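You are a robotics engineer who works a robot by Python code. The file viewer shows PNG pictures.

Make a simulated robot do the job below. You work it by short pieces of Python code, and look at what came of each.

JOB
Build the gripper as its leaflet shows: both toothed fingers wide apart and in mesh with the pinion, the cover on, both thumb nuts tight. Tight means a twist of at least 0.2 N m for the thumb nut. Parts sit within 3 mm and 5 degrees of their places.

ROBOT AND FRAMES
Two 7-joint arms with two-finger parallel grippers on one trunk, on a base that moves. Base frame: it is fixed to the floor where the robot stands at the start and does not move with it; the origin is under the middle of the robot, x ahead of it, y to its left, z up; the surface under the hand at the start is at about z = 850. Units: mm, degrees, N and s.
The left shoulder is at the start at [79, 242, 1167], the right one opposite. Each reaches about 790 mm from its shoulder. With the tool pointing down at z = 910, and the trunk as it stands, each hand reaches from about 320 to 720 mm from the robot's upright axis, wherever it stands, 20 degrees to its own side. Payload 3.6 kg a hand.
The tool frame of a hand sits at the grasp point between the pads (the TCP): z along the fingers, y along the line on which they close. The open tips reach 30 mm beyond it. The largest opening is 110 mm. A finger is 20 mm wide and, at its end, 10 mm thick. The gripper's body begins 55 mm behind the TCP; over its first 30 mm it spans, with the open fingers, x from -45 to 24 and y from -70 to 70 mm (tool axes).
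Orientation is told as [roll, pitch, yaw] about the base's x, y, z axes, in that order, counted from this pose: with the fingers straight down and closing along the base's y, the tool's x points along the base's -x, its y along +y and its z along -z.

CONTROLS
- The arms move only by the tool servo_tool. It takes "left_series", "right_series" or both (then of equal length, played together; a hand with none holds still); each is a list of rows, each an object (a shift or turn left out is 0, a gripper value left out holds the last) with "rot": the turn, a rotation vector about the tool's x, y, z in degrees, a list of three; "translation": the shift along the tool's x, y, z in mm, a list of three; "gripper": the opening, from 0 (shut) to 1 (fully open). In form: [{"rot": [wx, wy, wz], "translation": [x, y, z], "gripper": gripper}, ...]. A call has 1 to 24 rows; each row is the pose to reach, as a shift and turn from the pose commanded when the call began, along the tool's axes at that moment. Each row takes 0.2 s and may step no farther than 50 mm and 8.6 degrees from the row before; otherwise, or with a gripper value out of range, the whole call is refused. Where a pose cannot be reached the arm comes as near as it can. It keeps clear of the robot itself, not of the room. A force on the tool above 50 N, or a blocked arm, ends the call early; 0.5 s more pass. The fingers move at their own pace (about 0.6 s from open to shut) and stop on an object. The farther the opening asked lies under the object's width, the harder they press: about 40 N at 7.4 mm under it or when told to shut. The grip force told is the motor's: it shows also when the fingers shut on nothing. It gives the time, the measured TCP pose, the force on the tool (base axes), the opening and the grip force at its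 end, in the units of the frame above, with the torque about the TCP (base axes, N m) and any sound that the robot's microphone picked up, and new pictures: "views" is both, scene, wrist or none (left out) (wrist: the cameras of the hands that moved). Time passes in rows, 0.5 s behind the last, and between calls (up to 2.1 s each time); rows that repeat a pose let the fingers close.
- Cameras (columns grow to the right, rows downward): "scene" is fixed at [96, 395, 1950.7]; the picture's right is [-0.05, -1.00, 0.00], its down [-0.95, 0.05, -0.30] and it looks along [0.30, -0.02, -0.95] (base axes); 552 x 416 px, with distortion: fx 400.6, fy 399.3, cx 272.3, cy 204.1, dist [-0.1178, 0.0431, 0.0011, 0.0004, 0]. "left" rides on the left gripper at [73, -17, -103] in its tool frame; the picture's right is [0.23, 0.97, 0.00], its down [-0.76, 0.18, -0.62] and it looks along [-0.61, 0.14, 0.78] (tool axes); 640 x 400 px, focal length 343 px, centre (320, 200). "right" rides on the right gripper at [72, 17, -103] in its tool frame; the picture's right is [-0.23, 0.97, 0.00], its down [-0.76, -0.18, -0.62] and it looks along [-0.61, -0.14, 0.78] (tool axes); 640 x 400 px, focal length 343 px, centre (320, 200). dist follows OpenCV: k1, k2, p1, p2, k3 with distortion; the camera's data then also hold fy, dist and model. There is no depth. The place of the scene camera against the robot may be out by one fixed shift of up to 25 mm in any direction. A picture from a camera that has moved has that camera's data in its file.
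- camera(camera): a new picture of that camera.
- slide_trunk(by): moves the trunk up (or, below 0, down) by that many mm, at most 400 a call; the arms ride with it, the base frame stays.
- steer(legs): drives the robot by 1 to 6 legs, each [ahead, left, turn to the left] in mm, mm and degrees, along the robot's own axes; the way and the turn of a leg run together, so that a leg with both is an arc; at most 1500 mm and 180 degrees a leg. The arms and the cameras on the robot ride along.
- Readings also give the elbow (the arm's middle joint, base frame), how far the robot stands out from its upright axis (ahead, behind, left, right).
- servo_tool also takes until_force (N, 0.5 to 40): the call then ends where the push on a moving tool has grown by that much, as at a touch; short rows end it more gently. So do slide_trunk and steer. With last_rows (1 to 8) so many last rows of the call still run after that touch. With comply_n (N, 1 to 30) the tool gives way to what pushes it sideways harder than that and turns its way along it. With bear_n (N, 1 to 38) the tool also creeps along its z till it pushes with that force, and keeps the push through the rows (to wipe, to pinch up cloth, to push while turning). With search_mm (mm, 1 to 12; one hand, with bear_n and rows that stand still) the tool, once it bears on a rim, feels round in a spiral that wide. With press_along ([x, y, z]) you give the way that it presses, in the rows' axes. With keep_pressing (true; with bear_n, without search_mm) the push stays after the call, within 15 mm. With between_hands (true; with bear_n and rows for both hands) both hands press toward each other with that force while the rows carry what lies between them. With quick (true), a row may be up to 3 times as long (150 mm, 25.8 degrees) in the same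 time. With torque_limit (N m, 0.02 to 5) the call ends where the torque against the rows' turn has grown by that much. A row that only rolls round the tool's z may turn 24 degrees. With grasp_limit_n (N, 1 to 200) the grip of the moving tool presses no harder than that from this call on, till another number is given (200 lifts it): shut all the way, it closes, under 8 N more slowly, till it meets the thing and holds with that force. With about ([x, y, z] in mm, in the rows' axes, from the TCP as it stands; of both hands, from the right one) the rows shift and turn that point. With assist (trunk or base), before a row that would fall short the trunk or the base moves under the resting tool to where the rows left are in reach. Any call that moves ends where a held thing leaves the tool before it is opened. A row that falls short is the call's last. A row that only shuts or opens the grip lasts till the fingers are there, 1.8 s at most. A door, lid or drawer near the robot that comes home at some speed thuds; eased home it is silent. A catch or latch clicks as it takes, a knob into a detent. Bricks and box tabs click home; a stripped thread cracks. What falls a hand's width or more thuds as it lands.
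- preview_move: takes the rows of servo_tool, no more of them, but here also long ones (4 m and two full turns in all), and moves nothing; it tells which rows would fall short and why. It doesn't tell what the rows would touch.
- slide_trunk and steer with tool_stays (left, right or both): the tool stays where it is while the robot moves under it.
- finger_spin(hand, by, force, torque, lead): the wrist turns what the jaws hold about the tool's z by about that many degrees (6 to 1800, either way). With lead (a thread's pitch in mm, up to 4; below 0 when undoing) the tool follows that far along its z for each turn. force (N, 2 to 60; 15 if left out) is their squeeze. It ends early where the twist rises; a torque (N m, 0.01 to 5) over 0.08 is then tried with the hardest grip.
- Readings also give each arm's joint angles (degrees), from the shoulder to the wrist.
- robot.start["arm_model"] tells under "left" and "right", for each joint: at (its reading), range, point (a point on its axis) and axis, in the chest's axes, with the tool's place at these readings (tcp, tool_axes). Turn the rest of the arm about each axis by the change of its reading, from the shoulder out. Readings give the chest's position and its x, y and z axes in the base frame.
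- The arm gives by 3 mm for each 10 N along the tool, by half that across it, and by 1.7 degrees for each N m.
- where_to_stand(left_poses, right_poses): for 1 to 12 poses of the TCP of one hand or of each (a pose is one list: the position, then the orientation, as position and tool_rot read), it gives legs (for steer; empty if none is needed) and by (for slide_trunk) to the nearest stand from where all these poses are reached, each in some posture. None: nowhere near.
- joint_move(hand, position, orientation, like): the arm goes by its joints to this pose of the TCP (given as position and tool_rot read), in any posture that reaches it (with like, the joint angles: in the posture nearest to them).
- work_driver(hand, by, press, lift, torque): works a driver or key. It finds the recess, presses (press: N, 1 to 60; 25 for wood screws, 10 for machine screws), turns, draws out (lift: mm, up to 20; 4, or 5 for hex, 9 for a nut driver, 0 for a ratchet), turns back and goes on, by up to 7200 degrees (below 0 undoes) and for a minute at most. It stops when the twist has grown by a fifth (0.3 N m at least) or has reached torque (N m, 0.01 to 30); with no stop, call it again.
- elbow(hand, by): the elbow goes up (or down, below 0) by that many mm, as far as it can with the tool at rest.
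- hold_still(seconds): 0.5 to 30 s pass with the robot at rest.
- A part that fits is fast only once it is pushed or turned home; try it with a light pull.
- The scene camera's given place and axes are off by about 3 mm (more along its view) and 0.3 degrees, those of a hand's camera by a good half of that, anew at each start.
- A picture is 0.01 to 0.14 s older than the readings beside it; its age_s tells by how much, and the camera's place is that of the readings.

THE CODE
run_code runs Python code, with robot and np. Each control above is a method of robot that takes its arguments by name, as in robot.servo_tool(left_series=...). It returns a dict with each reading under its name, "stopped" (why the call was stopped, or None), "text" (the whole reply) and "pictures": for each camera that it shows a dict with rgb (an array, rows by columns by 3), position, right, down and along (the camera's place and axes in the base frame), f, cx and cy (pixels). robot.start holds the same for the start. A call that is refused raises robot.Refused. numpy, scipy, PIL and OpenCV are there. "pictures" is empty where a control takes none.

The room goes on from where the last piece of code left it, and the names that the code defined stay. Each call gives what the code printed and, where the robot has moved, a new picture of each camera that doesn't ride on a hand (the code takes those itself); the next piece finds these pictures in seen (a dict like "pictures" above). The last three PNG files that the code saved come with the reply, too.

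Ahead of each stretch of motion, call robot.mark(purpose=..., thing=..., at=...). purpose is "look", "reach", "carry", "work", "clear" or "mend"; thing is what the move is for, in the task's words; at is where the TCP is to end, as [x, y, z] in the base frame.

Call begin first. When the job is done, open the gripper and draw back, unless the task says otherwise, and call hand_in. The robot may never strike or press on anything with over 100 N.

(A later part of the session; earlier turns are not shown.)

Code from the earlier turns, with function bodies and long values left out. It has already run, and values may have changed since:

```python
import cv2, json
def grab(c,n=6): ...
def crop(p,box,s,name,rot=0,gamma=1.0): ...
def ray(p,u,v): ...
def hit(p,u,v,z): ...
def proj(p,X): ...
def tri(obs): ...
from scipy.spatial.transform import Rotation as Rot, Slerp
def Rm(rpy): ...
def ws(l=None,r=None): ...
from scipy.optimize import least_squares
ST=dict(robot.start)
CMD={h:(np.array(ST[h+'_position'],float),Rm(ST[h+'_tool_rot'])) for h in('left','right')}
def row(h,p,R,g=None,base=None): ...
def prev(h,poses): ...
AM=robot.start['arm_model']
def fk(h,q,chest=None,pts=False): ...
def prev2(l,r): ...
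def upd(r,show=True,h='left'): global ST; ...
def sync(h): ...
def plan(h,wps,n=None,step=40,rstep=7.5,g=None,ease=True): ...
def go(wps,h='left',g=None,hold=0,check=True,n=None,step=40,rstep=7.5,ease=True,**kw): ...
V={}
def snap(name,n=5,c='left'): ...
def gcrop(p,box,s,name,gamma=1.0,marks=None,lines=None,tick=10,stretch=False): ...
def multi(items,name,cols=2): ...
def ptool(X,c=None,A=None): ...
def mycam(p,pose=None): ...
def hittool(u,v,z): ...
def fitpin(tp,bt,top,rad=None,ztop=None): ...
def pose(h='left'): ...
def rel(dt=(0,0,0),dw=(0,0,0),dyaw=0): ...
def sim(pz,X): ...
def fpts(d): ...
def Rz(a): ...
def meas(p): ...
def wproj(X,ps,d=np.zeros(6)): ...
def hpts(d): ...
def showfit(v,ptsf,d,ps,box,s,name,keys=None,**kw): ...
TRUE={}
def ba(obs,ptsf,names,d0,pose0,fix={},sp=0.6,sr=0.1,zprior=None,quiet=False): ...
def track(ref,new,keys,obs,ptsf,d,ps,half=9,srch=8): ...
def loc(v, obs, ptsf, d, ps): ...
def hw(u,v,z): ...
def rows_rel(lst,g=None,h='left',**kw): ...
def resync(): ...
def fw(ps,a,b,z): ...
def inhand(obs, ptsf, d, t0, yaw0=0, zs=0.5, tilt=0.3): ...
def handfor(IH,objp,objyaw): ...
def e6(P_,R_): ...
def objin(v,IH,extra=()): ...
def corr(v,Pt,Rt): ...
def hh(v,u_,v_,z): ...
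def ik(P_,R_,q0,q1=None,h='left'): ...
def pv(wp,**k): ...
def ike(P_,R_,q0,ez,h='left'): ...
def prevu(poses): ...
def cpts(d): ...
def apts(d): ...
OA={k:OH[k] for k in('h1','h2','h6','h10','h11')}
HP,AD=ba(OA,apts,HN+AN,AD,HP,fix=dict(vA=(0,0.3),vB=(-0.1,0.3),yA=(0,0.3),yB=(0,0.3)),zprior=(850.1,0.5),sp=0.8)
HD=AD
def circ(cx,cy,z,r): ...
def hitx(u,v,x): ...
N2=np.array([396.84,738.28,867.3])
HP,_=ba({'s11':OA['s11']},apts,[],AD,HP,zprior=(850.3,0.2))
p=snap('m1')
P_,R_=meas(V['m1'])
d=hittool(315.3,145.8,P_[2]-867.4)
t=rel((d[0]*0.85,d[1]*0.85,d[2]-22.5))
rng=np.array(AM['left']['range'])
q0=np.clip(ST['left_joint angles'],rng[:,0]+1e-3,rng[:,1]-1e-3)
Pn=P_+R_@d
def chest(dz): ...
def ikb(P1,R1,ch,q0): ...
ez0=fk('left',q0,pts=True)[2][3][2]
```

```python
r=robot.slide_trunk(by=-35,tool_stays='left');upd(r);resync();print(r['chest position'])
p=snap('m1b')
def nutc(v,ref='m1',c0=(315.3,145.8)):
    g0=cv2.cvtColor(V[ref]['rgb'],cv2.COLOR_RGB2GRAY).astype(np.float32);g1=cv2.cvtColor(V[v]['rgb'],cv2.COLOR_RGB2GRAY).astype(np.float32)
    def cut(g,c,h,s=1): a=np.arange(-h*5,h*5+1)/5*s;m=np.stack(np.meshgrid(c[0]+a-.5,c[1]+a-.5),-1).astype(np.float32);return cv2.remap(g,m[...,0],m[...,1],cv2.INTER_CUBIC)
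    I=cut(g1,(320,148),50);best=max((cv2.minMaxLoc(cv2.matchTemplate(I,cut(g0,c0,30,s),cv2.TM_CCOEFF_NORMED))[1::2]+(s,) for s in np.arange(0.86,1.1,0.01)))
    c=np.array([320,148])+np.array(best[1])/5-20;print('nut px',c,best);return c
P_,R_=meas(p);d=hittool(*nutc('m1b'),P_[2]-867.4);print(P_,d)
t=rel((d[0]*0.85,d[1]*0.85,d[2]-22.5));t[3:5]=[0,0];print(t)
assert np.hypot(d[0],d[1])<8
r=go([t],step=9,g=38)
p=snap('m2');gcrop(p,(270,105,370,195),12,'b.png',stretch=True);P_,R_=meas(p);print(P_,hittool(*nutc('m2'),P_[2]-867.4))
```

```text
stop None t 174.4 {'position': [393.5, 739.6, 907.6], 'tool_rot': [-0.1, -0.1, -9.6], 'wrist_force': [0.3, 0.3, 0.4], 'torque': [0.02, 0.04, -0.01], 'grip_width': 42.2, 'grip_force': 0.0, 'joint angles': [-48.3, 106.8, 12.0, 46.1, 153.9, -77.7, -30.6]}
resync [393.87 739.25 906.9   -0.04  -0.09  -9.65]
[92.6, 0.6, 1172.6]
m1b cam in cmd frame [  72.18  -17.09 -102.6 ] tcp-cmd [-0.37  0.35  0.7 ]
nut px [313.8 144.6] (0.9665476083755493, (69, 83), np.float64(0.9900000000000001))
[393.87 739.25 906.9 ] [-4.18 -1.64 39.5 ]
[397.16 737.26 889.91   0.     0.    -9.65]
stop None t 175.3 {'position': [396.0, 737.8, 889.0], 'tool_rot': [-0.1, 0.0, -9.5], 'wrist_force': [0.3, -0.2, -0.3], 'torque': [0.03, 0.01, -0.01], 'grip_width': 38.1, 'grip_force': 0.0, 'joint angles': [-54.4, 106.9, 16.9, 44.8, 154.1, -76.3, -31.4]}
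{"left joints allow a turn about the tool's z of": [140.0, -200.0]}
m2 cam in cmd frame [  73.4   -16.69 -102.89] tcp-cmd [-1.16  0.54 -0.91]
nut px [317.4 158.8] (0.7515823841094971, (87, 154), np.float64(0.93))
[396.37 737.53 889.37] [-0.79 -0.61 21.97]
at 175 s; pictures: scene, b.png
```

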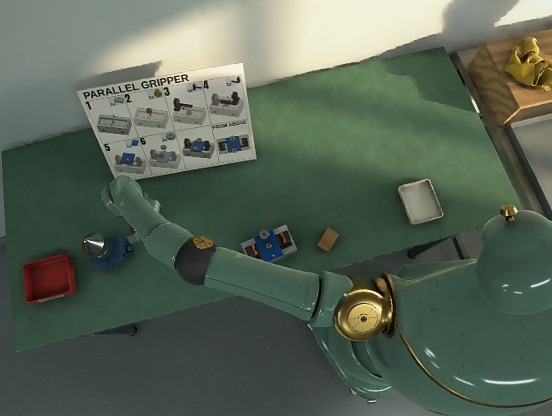

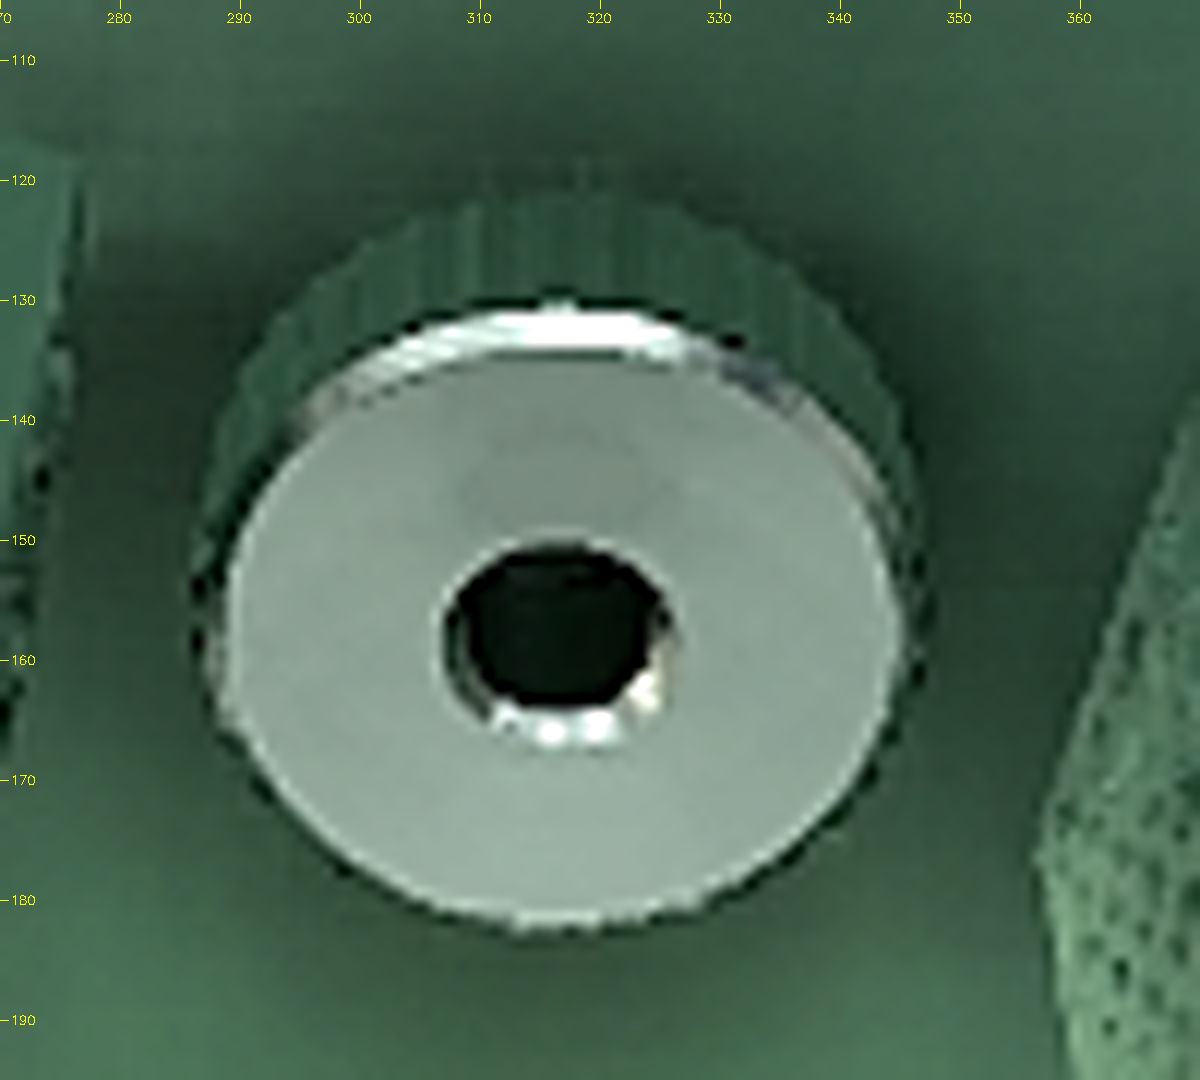

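```python
r=rows_rel([(-0.6,-0.7,0),(-0.6,-0.7,0)],g=[33,0],grasp_limit_n=25)
p=snap('m3');gcrop(p,(270,105,370,195),10,'b.png',stretch=True);print(meas(p)[0]);NZ=meas(p)[0][2]-867.4
assert 22<r['left_grip_width']<28
SN=hw(0,-HD['S'],HD['Hs']);print(SN)
robot.mark(purpose='carry',thing='second thumb nut',at=[SN[0],SN[1],947])
q=pose()
r=go([[q[0]-2,q[1]-4,912,0,0,-9],[345,580,925,0,0,0]])
r=robot.slide_trunk(by=95);upd(r);resync();print(r['chest position'])
for y in(22,-20,-68): print(y,pv([[290,460,998,0,0,y*0.7],[SN[0]+1,SN[1]+8,992,0,0,y],[SN[0],SN[1],975,0,0,y],[SN[0],SN[1],942,0,0,y]]))
```

```text
stop None t 176.7 {'position': [397.4, 736.6, 889.4], 'tool_rot': [-0.1, 0.1, -9.5], 'wrist_force': [-0.3, 0.6, 1.0], 'torque': [0.0, -0.02, 0.0], 'grip_width': 24.8, 'grip_force': 23.5, 'joint angles': [-54.8, 107.1, 17.0, 44.7, 154.4, -76.3, -31.4]}
{"left joints allow a turn about the tool's z of": [140.0, -200.0]}
m3 cam in cmd frame [  72.45  -16.14 -102.99] tcp-cmd [-0.23  0.13 -0.51]
[397.59 736.78 889.54]
[268.96 394.   916.96]
stop None t 178.8 {'position': [345.4, 578.7, 925.8], 'tool_rot': [-0.1, 0.1, 0.2], 'wrist_force': [-0.1, 0.7, -0.1], 'torque': [0.02, 0.02, 0.0], 'grip_width': 24.8, 'grip_force': 23.0, 'joint angles': [11.1, 118.9, -43.2, 104.7, 130.7, -55.2, 7.0]}
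{"left joints allow a turn about the tool's z of": [190.0, -190.0]}
stop None t 180.5 {'position': [345.8, 580.3, 1019.6], 'tool_rot': [-0.3, 0.4, 0.1], 'wrist_force': [0.9, 0.4, 0.3], 'torque': [0.0, 0.03, 0.0], 'grip_width': 24.8, 'grip_force': 23.1, 'joint angles': [10.1, 110.8, -37.2, 100.2, 126.6, -67.1, 15.3]}
resync [ 346.    580.11 1019.71   -0.27    0.32    0.08]
[66.6, 0.2, 1263.8]
22 8 every row is in reach
-20 8 every row is in reach
-68 12 every row is in reach
at 180 s; pictures: scene, b.png
```

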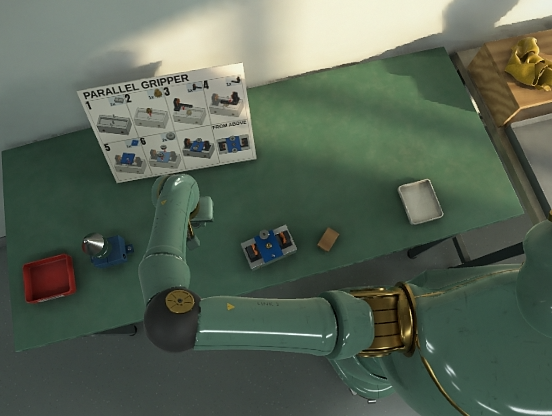

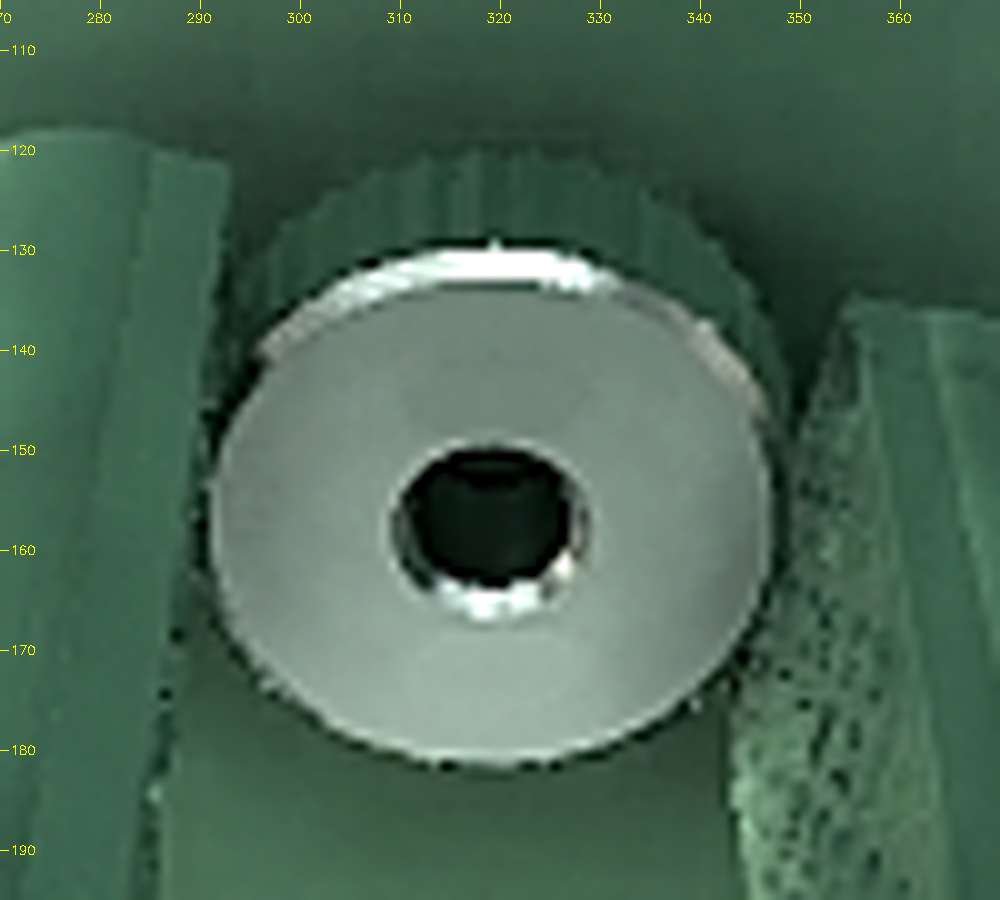

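```python
r=go([[285,455,1000,0,0,16],[SN[0]+1,SN[1]+8,992,0,0,21],[SN[0],SN[1],976,0,0,21]])
p=snap('t1');showfit('t1',apts,AD,HP,(170,20,480,230),5.2,'a.png',keys=['tnr','tnl','bnr','bnl','inr','inl','snt'],gamma=0.8,stretch=True)
```

```text
stop None t 182.2 {'position': [270.5, 393.4, 975.9], 'tool_rot': [0.0, -0.3, 20.9], 'wrist_force': [0.0, 0.0, 0.2], 'torque': [0.0, 0.0, -0.02], 'grip_width': 24.8, 'grip_force': 23.4, 'joint angles': [-3.1, 114.4, -33.4, 141.0, 85.7, -52.7, 87.7]}
{"left joints allow a turn about the tool's z of": [300.0, -80.0]}
t1 cam in cmd frame [  72.38  -19.56 -101.6 ] tcp-cmd [ 1.54 -0.6  -0.1 ]
{'tnr': [199.0, 61.8], 'tnl': [439.6, 116.7], 'bnr': [220.3, 37.6], 'bnl': [420.1, 85.6], 'inr': [210.0, 91.9], 'inl': [419.4, 137.3], 'snt': [322.7, 118.4]}
at 182 s; pictures: scene, a.png
```

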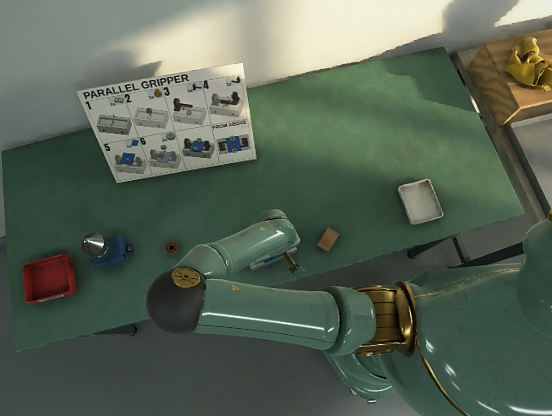

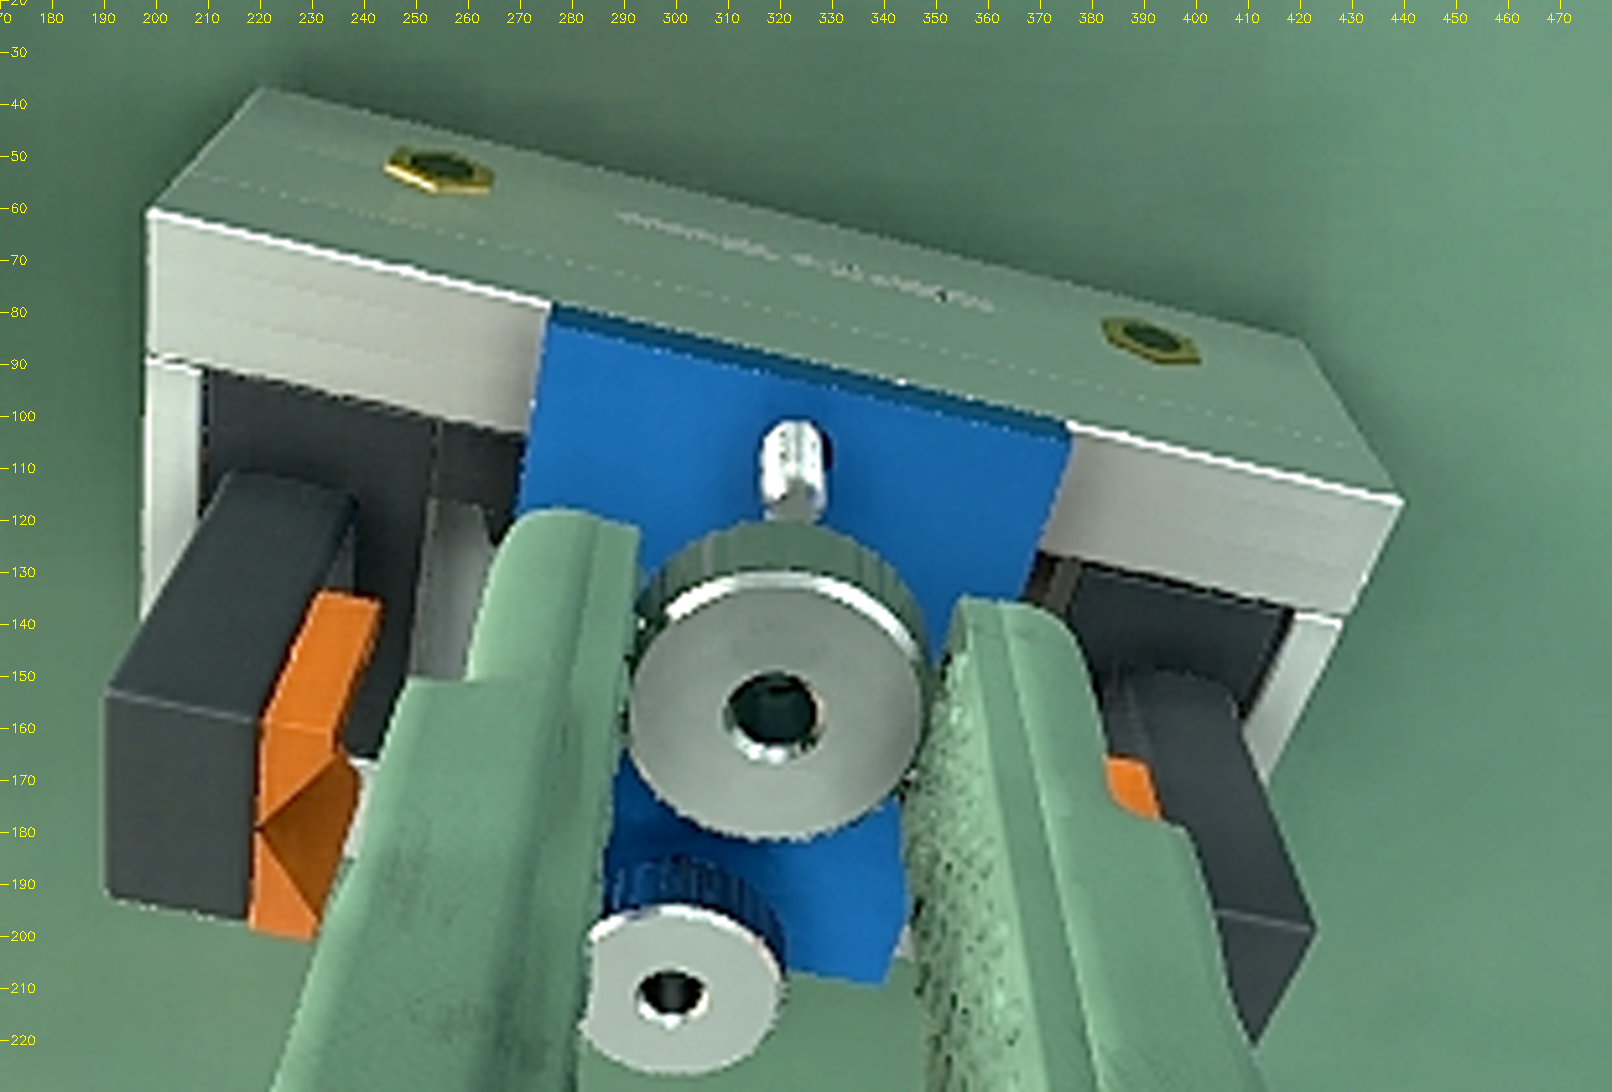

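```python
OA['t1']=dict(tnr=(198.3,60.5),tnl=(440.4,116),bnr=(220.4,36.3),bnl=(420.3,85),inr=(209.3,90.7),inl=(419.3,137.1),snt=(322.8,117.6))
HP,_=ba({k:OA[k] for k in('s11','t1')},apts,[],AD,HP,zprior=(850.3,0.2),sp=0.8);SN=hw(0,-HD['S'],HD['Hs'])
P_,R_=TRUE['t1'];NI=hittool(319.2,158,NZ);d=R_.T@(SN-P_);print('nut',NI,'stud',d)
print('nut1 top',Rz(HP[3]).T@(tri([(mycam(V['t1'],TRUE['t1']),299.3,212),(mycam(V['s11'],TRUE['s11']),321.2,111.3)])[0]-HP[:3]))
dd=d-NI
r=go([rel((dd[0]*0.75,dd[1]*0.75,d[2]-(NZ+17.3+2.5)))],step=9)
KT=['tnr','tnl','bnr','bnl','inr','inl']
p=snap('t2');o=track('t1','t2',KT,OA,apts,AD,HP,half=6);OA['t2']=o
P_,R_=loc('t2',o,apts,AD,HP);d=R_.T@(SN-P_);print('stud',d)
gcrop(p,(170,20,480,230),5,'a.png',gamma=0.8,stretch=True,tick=20,marks=list(o.values()))
```

```text
pose [296.26 404.26 850.35 -69.28] +- [0.59 0.59 0.19 0.1 ]
{}
s11 d [-0.25 -0.23 -0.42  0.01  0.09 -0.03] true-cmd [-0.42 -1.76 -1.26] rms 0.26 {}
t1 d [ 0.25  0.23 -0.46 -0.01 -0.02  0.04] true-cmd [ 1.5  -0.97 -1.07] rms 0.21 {}
nut [-0.34  0.07 22.14] stud [ 1.59  1.4  57.95]
nut1 top [ 0.06 29.82 71.94]
stop None t 183.1 {'position': [267.0, 393.6, 959.5], 'tool_rot': [0.0, -0.3, 20.9], 'wrist_force': [-0.4, -0.2, 0.1], 'torque': [0.0, 0.0, -0.02], 'grip_width': 24.8, 'grip_force': 23.4, 'joint angles': [-4.7, 111.6, -34.1, 139.9, 82.0, -53.3, 89.2]}
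{"left joints allow a turn about the tool's z of": [320.0, -80.0]}
t2 cam in cmd frame [  73.69  -16.61 -101.91] tcp-cmd [-0.25 -0.81 -0.49]
{'tnr': 0.98, 'tnl': 0.99, 'bnr': 0.96, 'bnl': 0.99, 'inr': 0.98, 'inl': 0.96}
t2 d [ 0.37 -0.14  0.54 -0.01 -0.01 -0.02] true [267.24 393.91 959.89] [-0.02 -0.22 20.95] true-cmd [-0.01 -0.51 -0.1 ] maxres 0.66
stud [-1.17 -0.57 42.92]
at 183 s; pictures: scene, a.png
```

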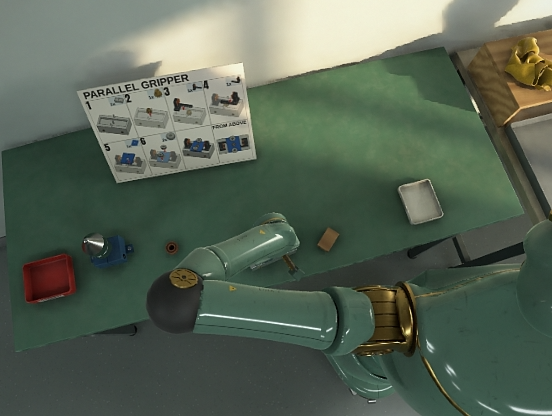

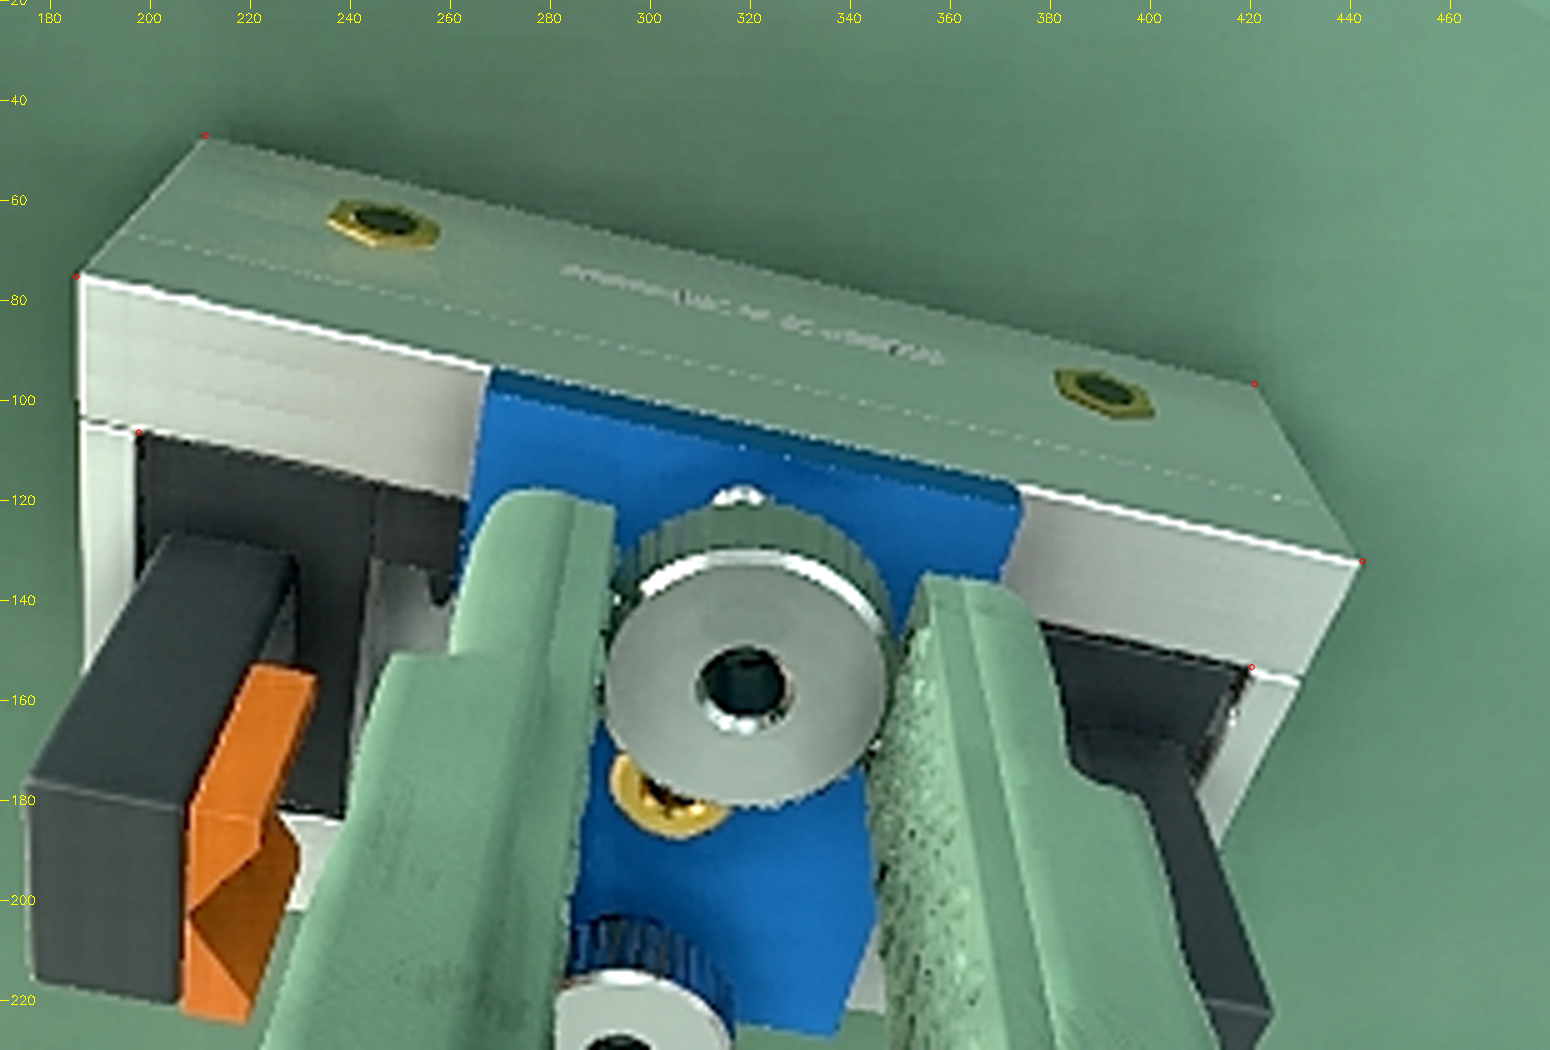

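```python
r=rows_rel([(-0.6,-0.35,z) for z in (1.5,3,4.5,6,8,10,11.5,12.5,13.5,14.5,15.5)],until_force=4)
p=snap('t3');o=track('t1','t3',KT,OA,apts,AD,HP,half=6);OA['t3']=o
P_,R_=loc('t3',o,apts,AD,HP);d=R_.T@(SN-P_);print('stud',d)
gcrop(p,(160,30,480,240),5,'a.png',gamma=0.8,stretch=True,tick=20,marks=list(o.values()))
```

```text
stop stopped in row 9 (left hand): the force on the tool changed by as much as was asked; the commanded pose now lies on the row's line, as far along as the tool got t 185.4 {'position': [268.6, 394.7, 947.3], 'tool_rot': [0.0, -0.3, 20.9], 'wrist_force': [-0.6, -0.8, -1.6], 'torque': [-0.07, 0.02, 0.03], 'grip_width': 24.8, 'grip_force': 23.4, 'joint angles': [-6.2, 108.7, -33.5, 138.6, 80.2, -54.7, 89.9]}
{"left joints allow a turn about the tool's z of": [330.0, -80.0], 'stopped in row 9 (left hand)': "the force on the tool changed by as much as was asked; the commanded pose now lies on the row's line, as far along as the tool got"}
resync [268.16 394.53 947.45  -0.02  -0.24  20.94]
t3 cam in cmd frame [  73.07  -16.81 -103.45] tcp-cmd [ 0.44  0.17 -0.15]
{'tnr': 0.99, 'tnl': 0.99, 'bnr': 0.97, 'bnl': 0.98, 'inr': 0.98, 'inl': 0.98}
t3 d [ 0.54 -0.59  0.2  -0.03 -0.    0.55] true [268.71 393.94 947.65] [-0.06 -0.23 21.49] true-cmd [ 0.54 -0.59  0.2 ] maxres 0.46
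stud [ 0.18 -0.06 30.68]
at 185 s; pictures: scene, a.png
```

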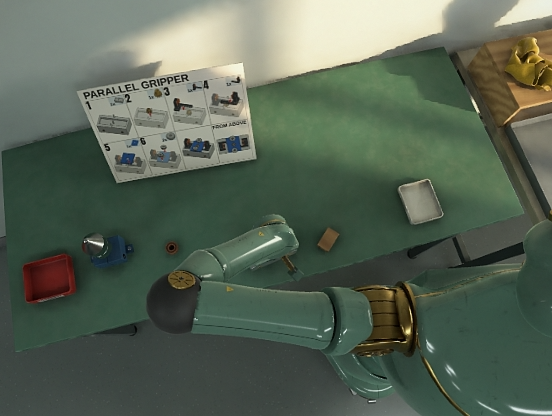

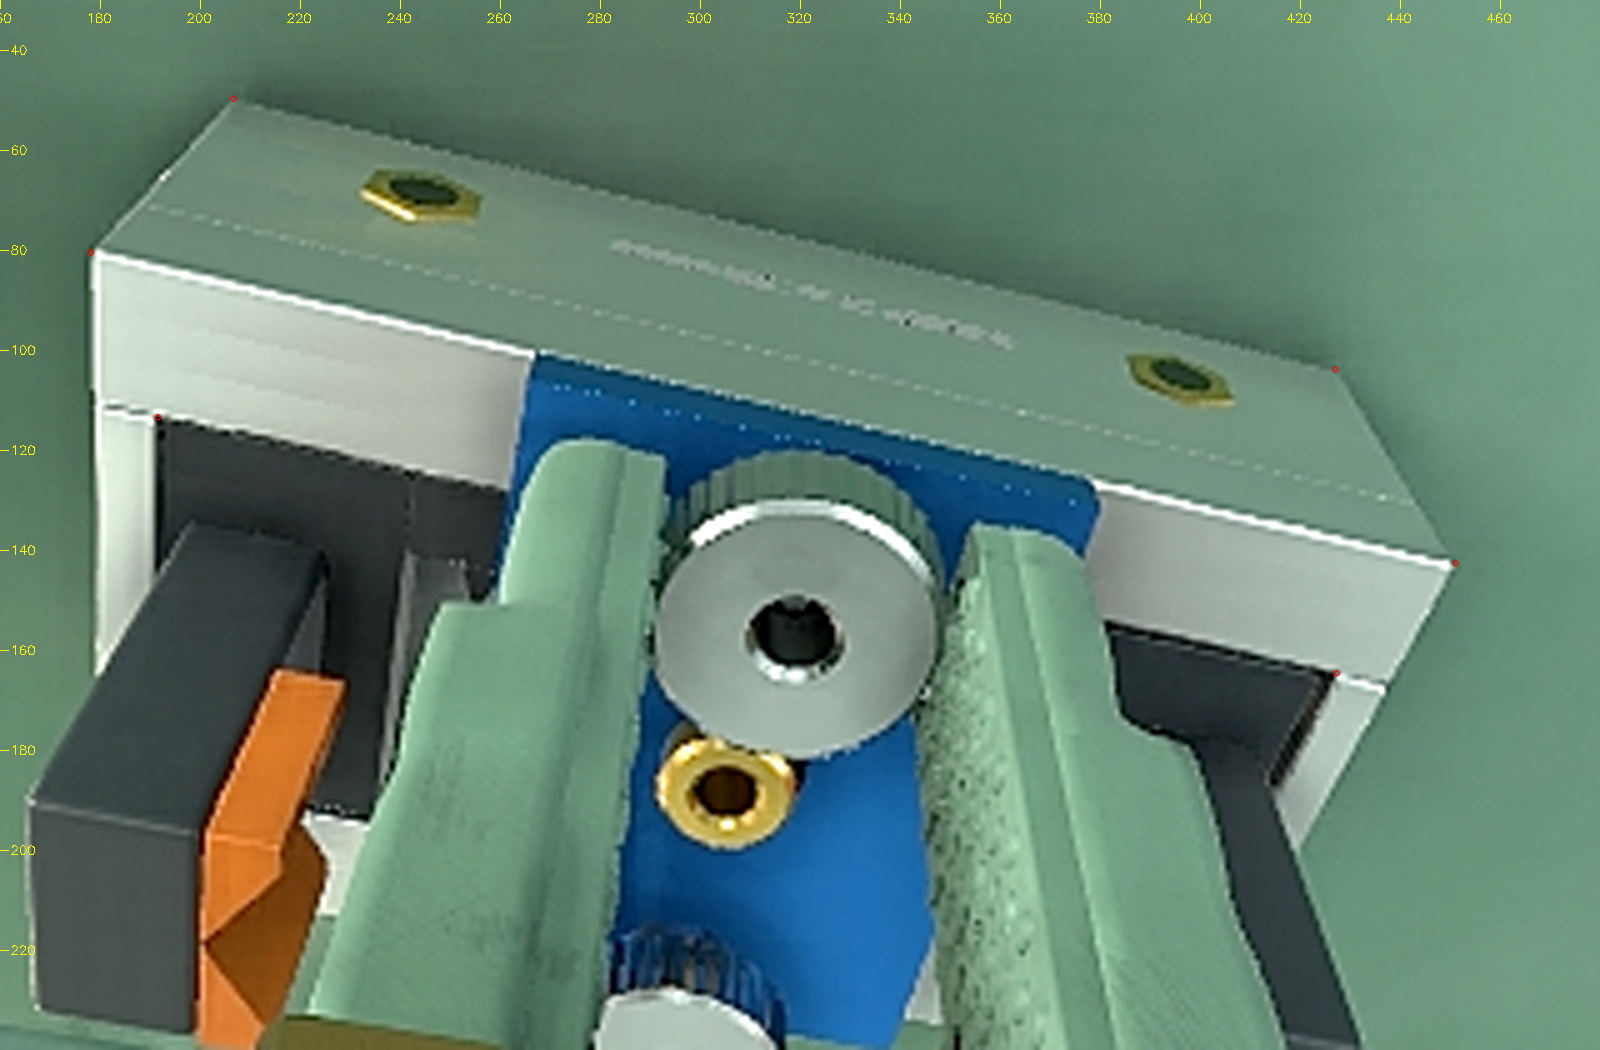

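```python
robot.mark(purpose='work',thing='second thumb nut',at=[SN[0],SN[1],944])
r=robot.finger_spin(hand='left',by=1800,force=15,torque=0.08,lead=1.0);upd(r);resync()
print(r['text'][-200:])
p=snap('t4');showfit('t4',apts,AD,HP,(130,0,520,260),4,'a.png',keys=['tfr','tfl','tnr','tnl','bnr','bnl','inr','inl'],gamma=0.8,stretch=True,tick=20)
```

```text
stop the arm has no room for the strokes t 231.3 {'position': [266.8, 395.2, 940.2], 'tool_rot': [-0.9, 0.0, 43.5], 'wrist_force': [2.4, 0.4, 1.6], 'torque': [0.02, 0.01, 0.0], 'grip_width': 25.0, 'grip_force': 11.6, 'joint angles': [-42.6, 147.2, -26.4, 137.8, -0.1, -15.5, -169.9]}
{'fingers rolled': 713.0, 'strokes': 10}
resync [266.47 395.06 939.62  -0.9    0.    43.54]
0]
chest position: [67.4, -0.1, 1265.7]
chest axes: [[0.9962, 0.0, -0.087], [0.0, 1.0, 0.0001], [0.087, -0.0001, 0.9962]]
fingers rolled: 713.0
strokes: 10
stopped: the arm has no room for the strokes
t4 cam in cmd frame [  72.41  -17.16 -102.72] tcp-cmd [0.33 0.14 0.58]
{'tfr': [130.4, 162.2], 'tnr': [187.6, 32.0], 'tnl': [426.3, 192.7], 'bnr': [218.0, 9.4], 'bnl': [408.9, 147.1], 'inr': [187.4, 72.1], 'inl': [398.5, 204.9]}
at 231 s; pictures: scene, a.png
```

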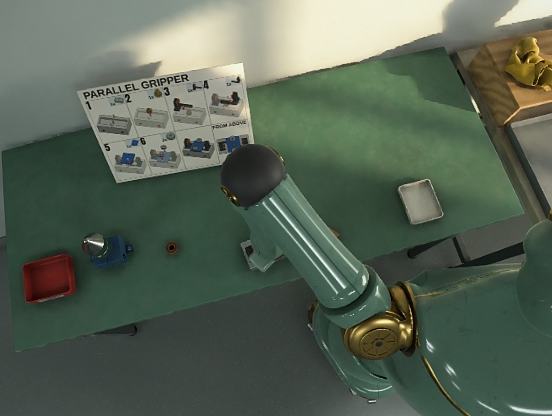

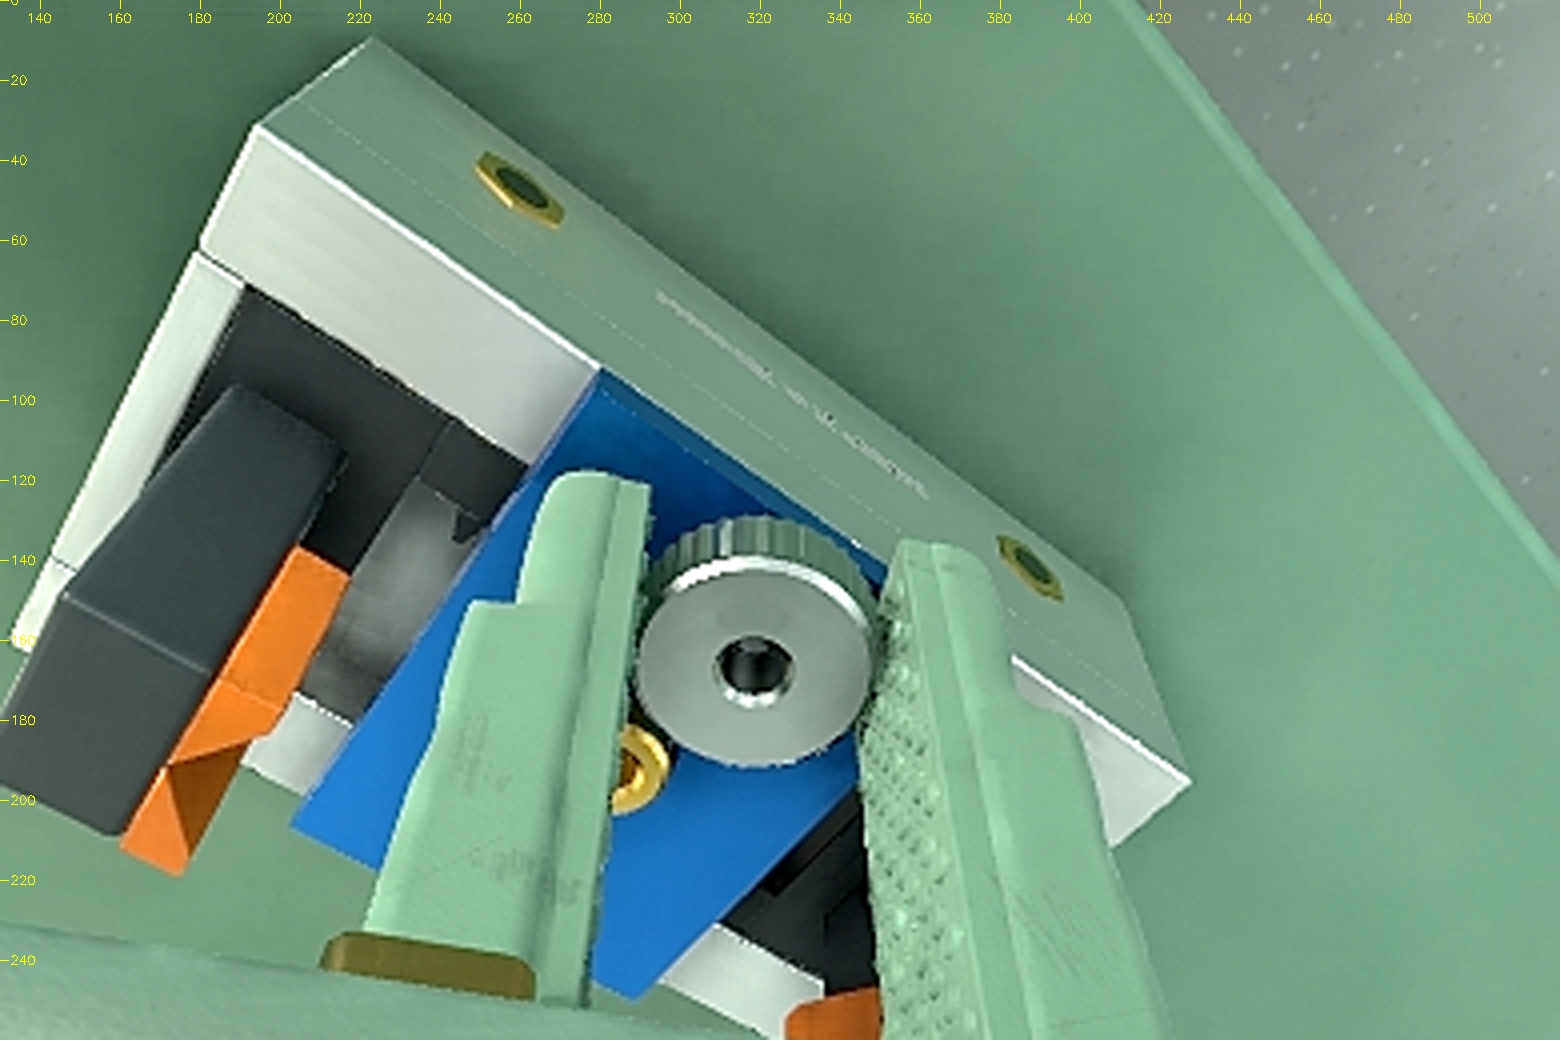

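```python
print(ST['left_elbow']);q=pose()
print(pv([[q[0]+1,q[1]-0.5,946,0,0,43.5]],step=5))
print(pv([[q[0]+1,q[1]-0.5,980,0,0,43.5]],step=10))
qq=np.array(ST['left_joint angles'],float)
def ik5(P_,R_,q0,q5):
    s=least_squares(lambda q:np.r_[fk('left',q)[0]-P_,3*Rot.from_matrix(fk('left',q)[1]@R_.T).as_rotvec(degrees=True),q[4]-q5,1e-3*(q-q0)],q0);return s.x,np.abs(s.fun[:6]).max()
for z in(940,980):
  for seq in((0,15,30,45,60,70,78,84,90),(-15,-30,-45,-60,-70)):
    q0=qq.copy()
    for q5 in seq:
        q0,e=ik5(np.array([268,394.5,z]),Rm([0,0,43.5]),q0,q5);print(z,q0.round(0),round(e,2),fk('left',q0,pts=True)[2][3].round(0))
```

```text
[291.0, 422.4, 1415.4]
3 left hand would fall short: row 2, 3 (row 2: joint 2, 7 at its end (1 is at the shoulder); short by 4.0 mm and 1.0 degrees; another posture of the arm reaches the last po
6 left hand would fall short: row 2, 3, 4, 5, 6 (row 2: joint 2, 7 at its end (1 is at the shoulder); short by 8.0 mm and 1.0 degrees; another posture of the arm reaches th
940 [ -43.  149.  -26.  138.    0.  -15. -169.] 0.0 [ 299.  414. 1417.]
940 [ -42.  145.  -25.  138.   15.  -15. -185.] 0.0 [ 287.  428. 1417.]
940 [ -40.  142.  -24.  138.   30.  -17. -201.] 0.0 [ 273.  443. 1415.]
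940 [ -37.  137.  -24.  138.   45.  -20. -217.] 0.0 [ 255.  461. 1411.]
940 [ -32.  130.  -23.  138.   60.  -27. -231.] 0.0 [ 225.  488. 1401.]
940 [ -26.  121.  -24.  138.   70.  -37. -241.] 0.0 [ 188.  514. 1382.]
940 [ -13.  110.  -29.  138.   78.  -52. -247.] 0.0 [ 139.  540. 1345.]
940 [  32.   99.  -65.  138.   84.  -69. -250.] 0.0 [  87.  554. 1291.]
940 [ 123.  107. -146.  138.   90.  -92. -251.] 0.0 [  33.  545. 1208.]
940 [ -45.  152.  -27.  138.  -15.  -16. -152.] 0.0 [ 311.  399. 1416.]
940 [ -48.  156.  -28.  138.  -30.  -19. -133.] 0.0 [ 325.  379. 1413.]
940 [ -52.  164.  -31.  138.  -45.  -26. -110.] 0.0 [ 350.  341. 1403.]
940 [-60. 175. -36. 137. -56. -39. -87.] 3.05 [ 376.  285. 1376.]
940 [-56. 171. -35. 135. -62. -33. -87.] 6.85 [ 366.  306. 1390.]
980 [ -34.  152.  -30.  141.   -0.   -8. -172.] 0.0 [ 275.  399. 1459.]
980 [ -33.  151.  -30.  141.   15.   -9. -188.] 0.0 [ 268.  406. 1459.]
980 [ -31.  149.  -30.  141.   30.  -10. -203.] 0.0 [ 261.  415. 1459.]
980 [ -30.  146.  -29.  141.   45.  -12. -218.] 0.0 [ 251.  425. 1457.]
980 [ -27.  142.  -29.  141.   60.  -16. -233.] 0.0 [ 235.  442. 1454.]
980 [ -24.  138.  -28.  141.   70.  -22. -241.] 0.0 [ 215.  462. 1446.]
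980 [ -18.  131.  -29.  141.   78.  -31. -247.] 0.0 [ 185.  487. 1432.]
980 [  -9.  122.  -31.  141.   84.  -43. -251.] 0.0 [ 149.  514. 1405.]
980 [  12.  110.  -43.  141.   90.  -61. -252.] 0.0 [  98.  542. 1352.]
980 [ -35.  154.  -31.  141.  -15.   -9. -157.] 0.0 [ 281.  391. 1459.]
980 [ -36.  156.  -31.  141.  -30.  -10. -140.] 0.0 [ 289.  381. 1458.]
980 [ -38.  159.  -32.  141.  -45.  -13. -122.] 0.0 [ 301.  366. 1456.]
980 [-44. 168. -35. 141. -60. -24. -99.] 0.0 [ 330.  325. 1444.]
980 [-47. 172. -37. 140. -67. -29. -87.] 2.62 [ 342.  302. 1435.]
at 231 s; pictures: scene
```

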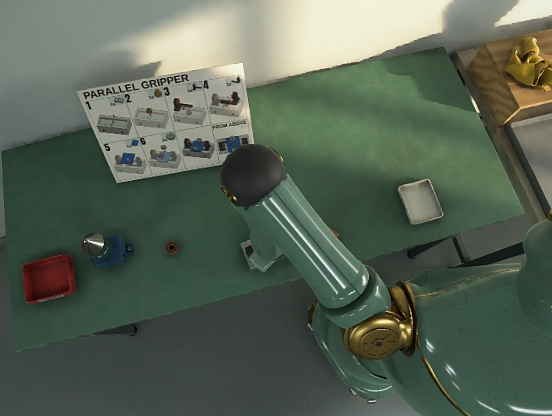

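```python
robot.mark(purpose='mend',thing='second thumb nut',at=[268,395,946])
r=robot.servo_tool(left_series=[dict(gripper=34/110)]);upd(r)
r=robot.slide_trunk(by=7);upd(r);resync()
p=snap('t5');showfit('t5',apts,AD,HP,(130,0,460,260),4.8,'a.png',keys=['tfr','tfl','tnr','tnl','bnr','bnl','inr','inl'],gamma=0.8,stretch=True,tick=10)
print(robot.preview_move(left_series=[dict(rot=[0,0,-a]) for a in range(20,241,20)])['text'])
```

```text
stop None t 231.8 {'position': [266.8, 394.5, 939.8], 'tool_rot': [-0.8, 0.0, 43.5], 'wrist_force': [0.2, -0.5, 0.1], 'mean force': [0.73, 0.39, 0.53], 'torque': [-0.01, 0.03, 0.0], 'grip_width': 34.2, 'grip_force': 0.1, 'joint angles': [-42.7, 147.1, -26.4, 137.9, -0.1, -15.6, -169.9]}
{"left joints allow a turn about the tool's z of": [0.0, -360.0]}
stop None t 232.5 {'position': [265.7, 395.6, 944.3], 'tool_rot': [-0.9, 0.0, 43.5], 'wrist_force': [-0.2, -1.1, -0.2], 'torque': [-0.03, 0.03, 0.01], 'grip_width': 34.2, 'grip_force': 0.1, 'joint angles': [-42.8, 146.7, -25.9, 137.5, 3.0, -15.3, -173.1]}
resync [266.16 395.07 945.39  -0.87  -0.02  43.49]
t5 cam in cmd frame [  72.63  -17.52 -104.38] tcp-cmd [-0.46  0.53 -1.09]
{'tfr': [134.7, 156.9], 'tnr': [190.9, 29.6], 'tnl': [422.8, 186.5], 'bnr': [219.7, 8.0], 'bnl': [406.4, 142.9], 'inr': [190.5, 68.5], 'inl': [395.8, 198.6]}
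every row is in reach
at 232 s; pictures: scene, a.png
```

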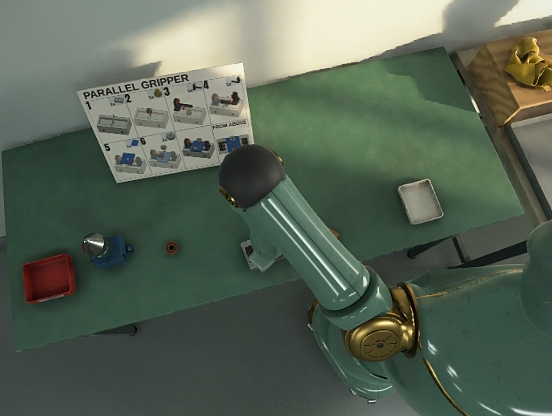

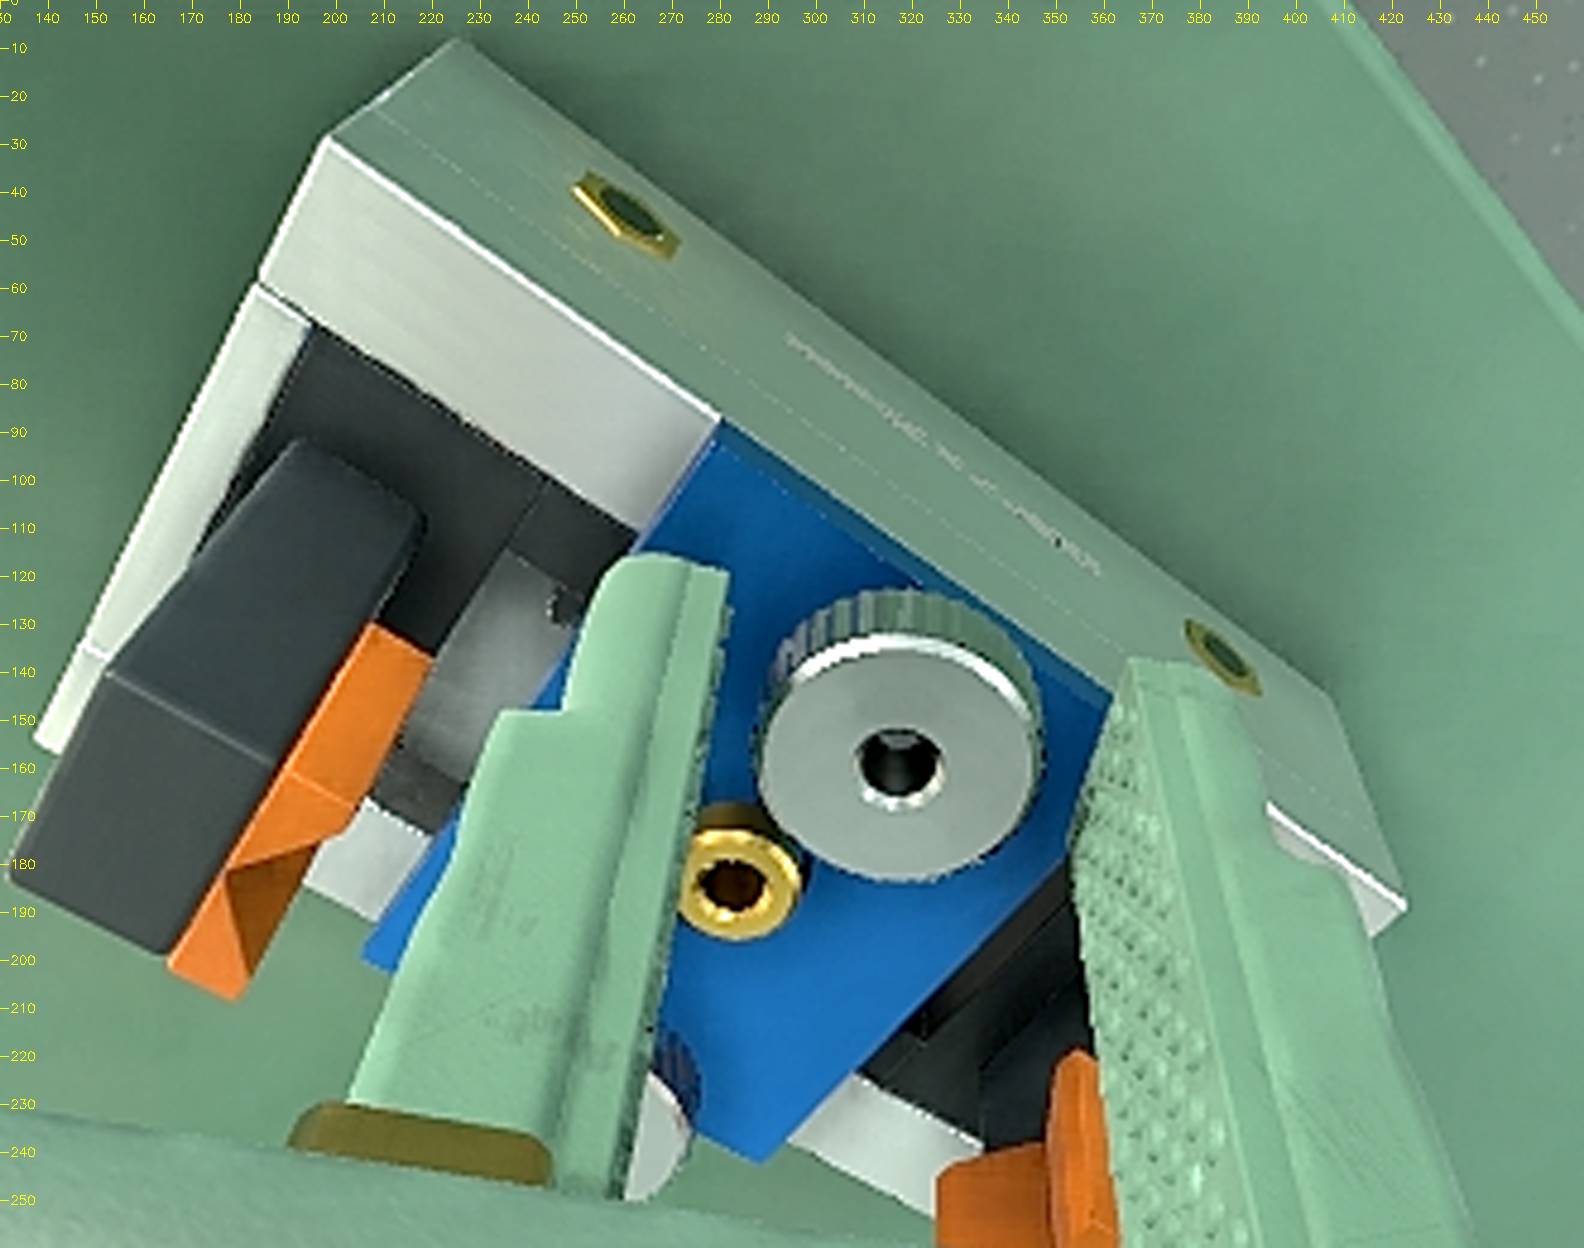

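```python
OA['t5']=dict(tnr=(197.8,28.5),tnl=(424,188.7),bnr=(225.7,7.5),bnl=(407,144.6),inr=(195.5,67.3),tfr=(136.7,154.2))
HP,_=ba({'t5':OA['t5']},apts,[],AD,HP,zprior=(850.3,0.2),sp=0.8);SN=hw(0,-HD['S'],HD['Hs']);print(SN)
P_,R_=TRUE['t5'];print('stud',R_.T@(SN-P_),'nut2',[hh('t5',317.3,160.2,z) for z in(72,74,76)])
t=corr('t5',np.array([SN[0],SN[1],946.5]),Rm([0,0,e6(P_,R_)[5]]));print(t)
def spinrows(t,angs,g=None): return [row('left',t[:3],Rm([t[3],t[4],t[5]])@Rz(a),g) for a in angs]
angs=[-8,-16]+list(range(-36,-240,-20))
rows=spinrows(t,angs);rows[0]=dict(rot=[0,0,-8])
tx_=robot.preview_move(left_series=rows)['text'];print(tx_);assert 'every row' in tx_
r=robot.servo_tool(left_series=rows);upd(r);CMD['left']=(t[:3],Rm(t[3:])@Rz(angs[-1]));print(r['left_elbow'])
p=snap('t6');gcrop(p,(130,0,520,260),4,'a.png',gamma=0.8,stretch=True,tick=20)
```

```text
pose [295.45 405.21 850.27 -70.46] +- [0.82 0.81 0.2  0.14]
{}
t5 d [ 0.   -0.    0.46 -0.    0.01 -0.  ] true-cmd [ 0.   -0.    0.46] rms 0.35 {}
[267.67 395.35 916.89]
stud [-1.28 -0.4  28.97] nut2 [array([ -0.65, -28.49,  72.  ]), array([  0.05, -29.51,  74.  ]), array([  0.76, -30.52,  76.  ])]
[267.67 395.35 946.04  -0.01  -0.01  43.49]
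left hand would fall short: row 11, 12 (row 11: joint 2, 7 at its end (1 is at the shoulder); short by 2.0 mm and 162.0 degrees; another posture of the arm reaches the last pose; with assist the robot looks for a place from which the rows are in reach)
Traceback (most recent call last):
  File "code80", line 9, in <module>
    tx_=robot.preview_move(left_series=rows)['text'];print(tx_);assert 'every row' in tx_
                                                                       ^^^^^^^^^^^^^^^^^^
AssertionError
at 232 s; pictures: scene
```

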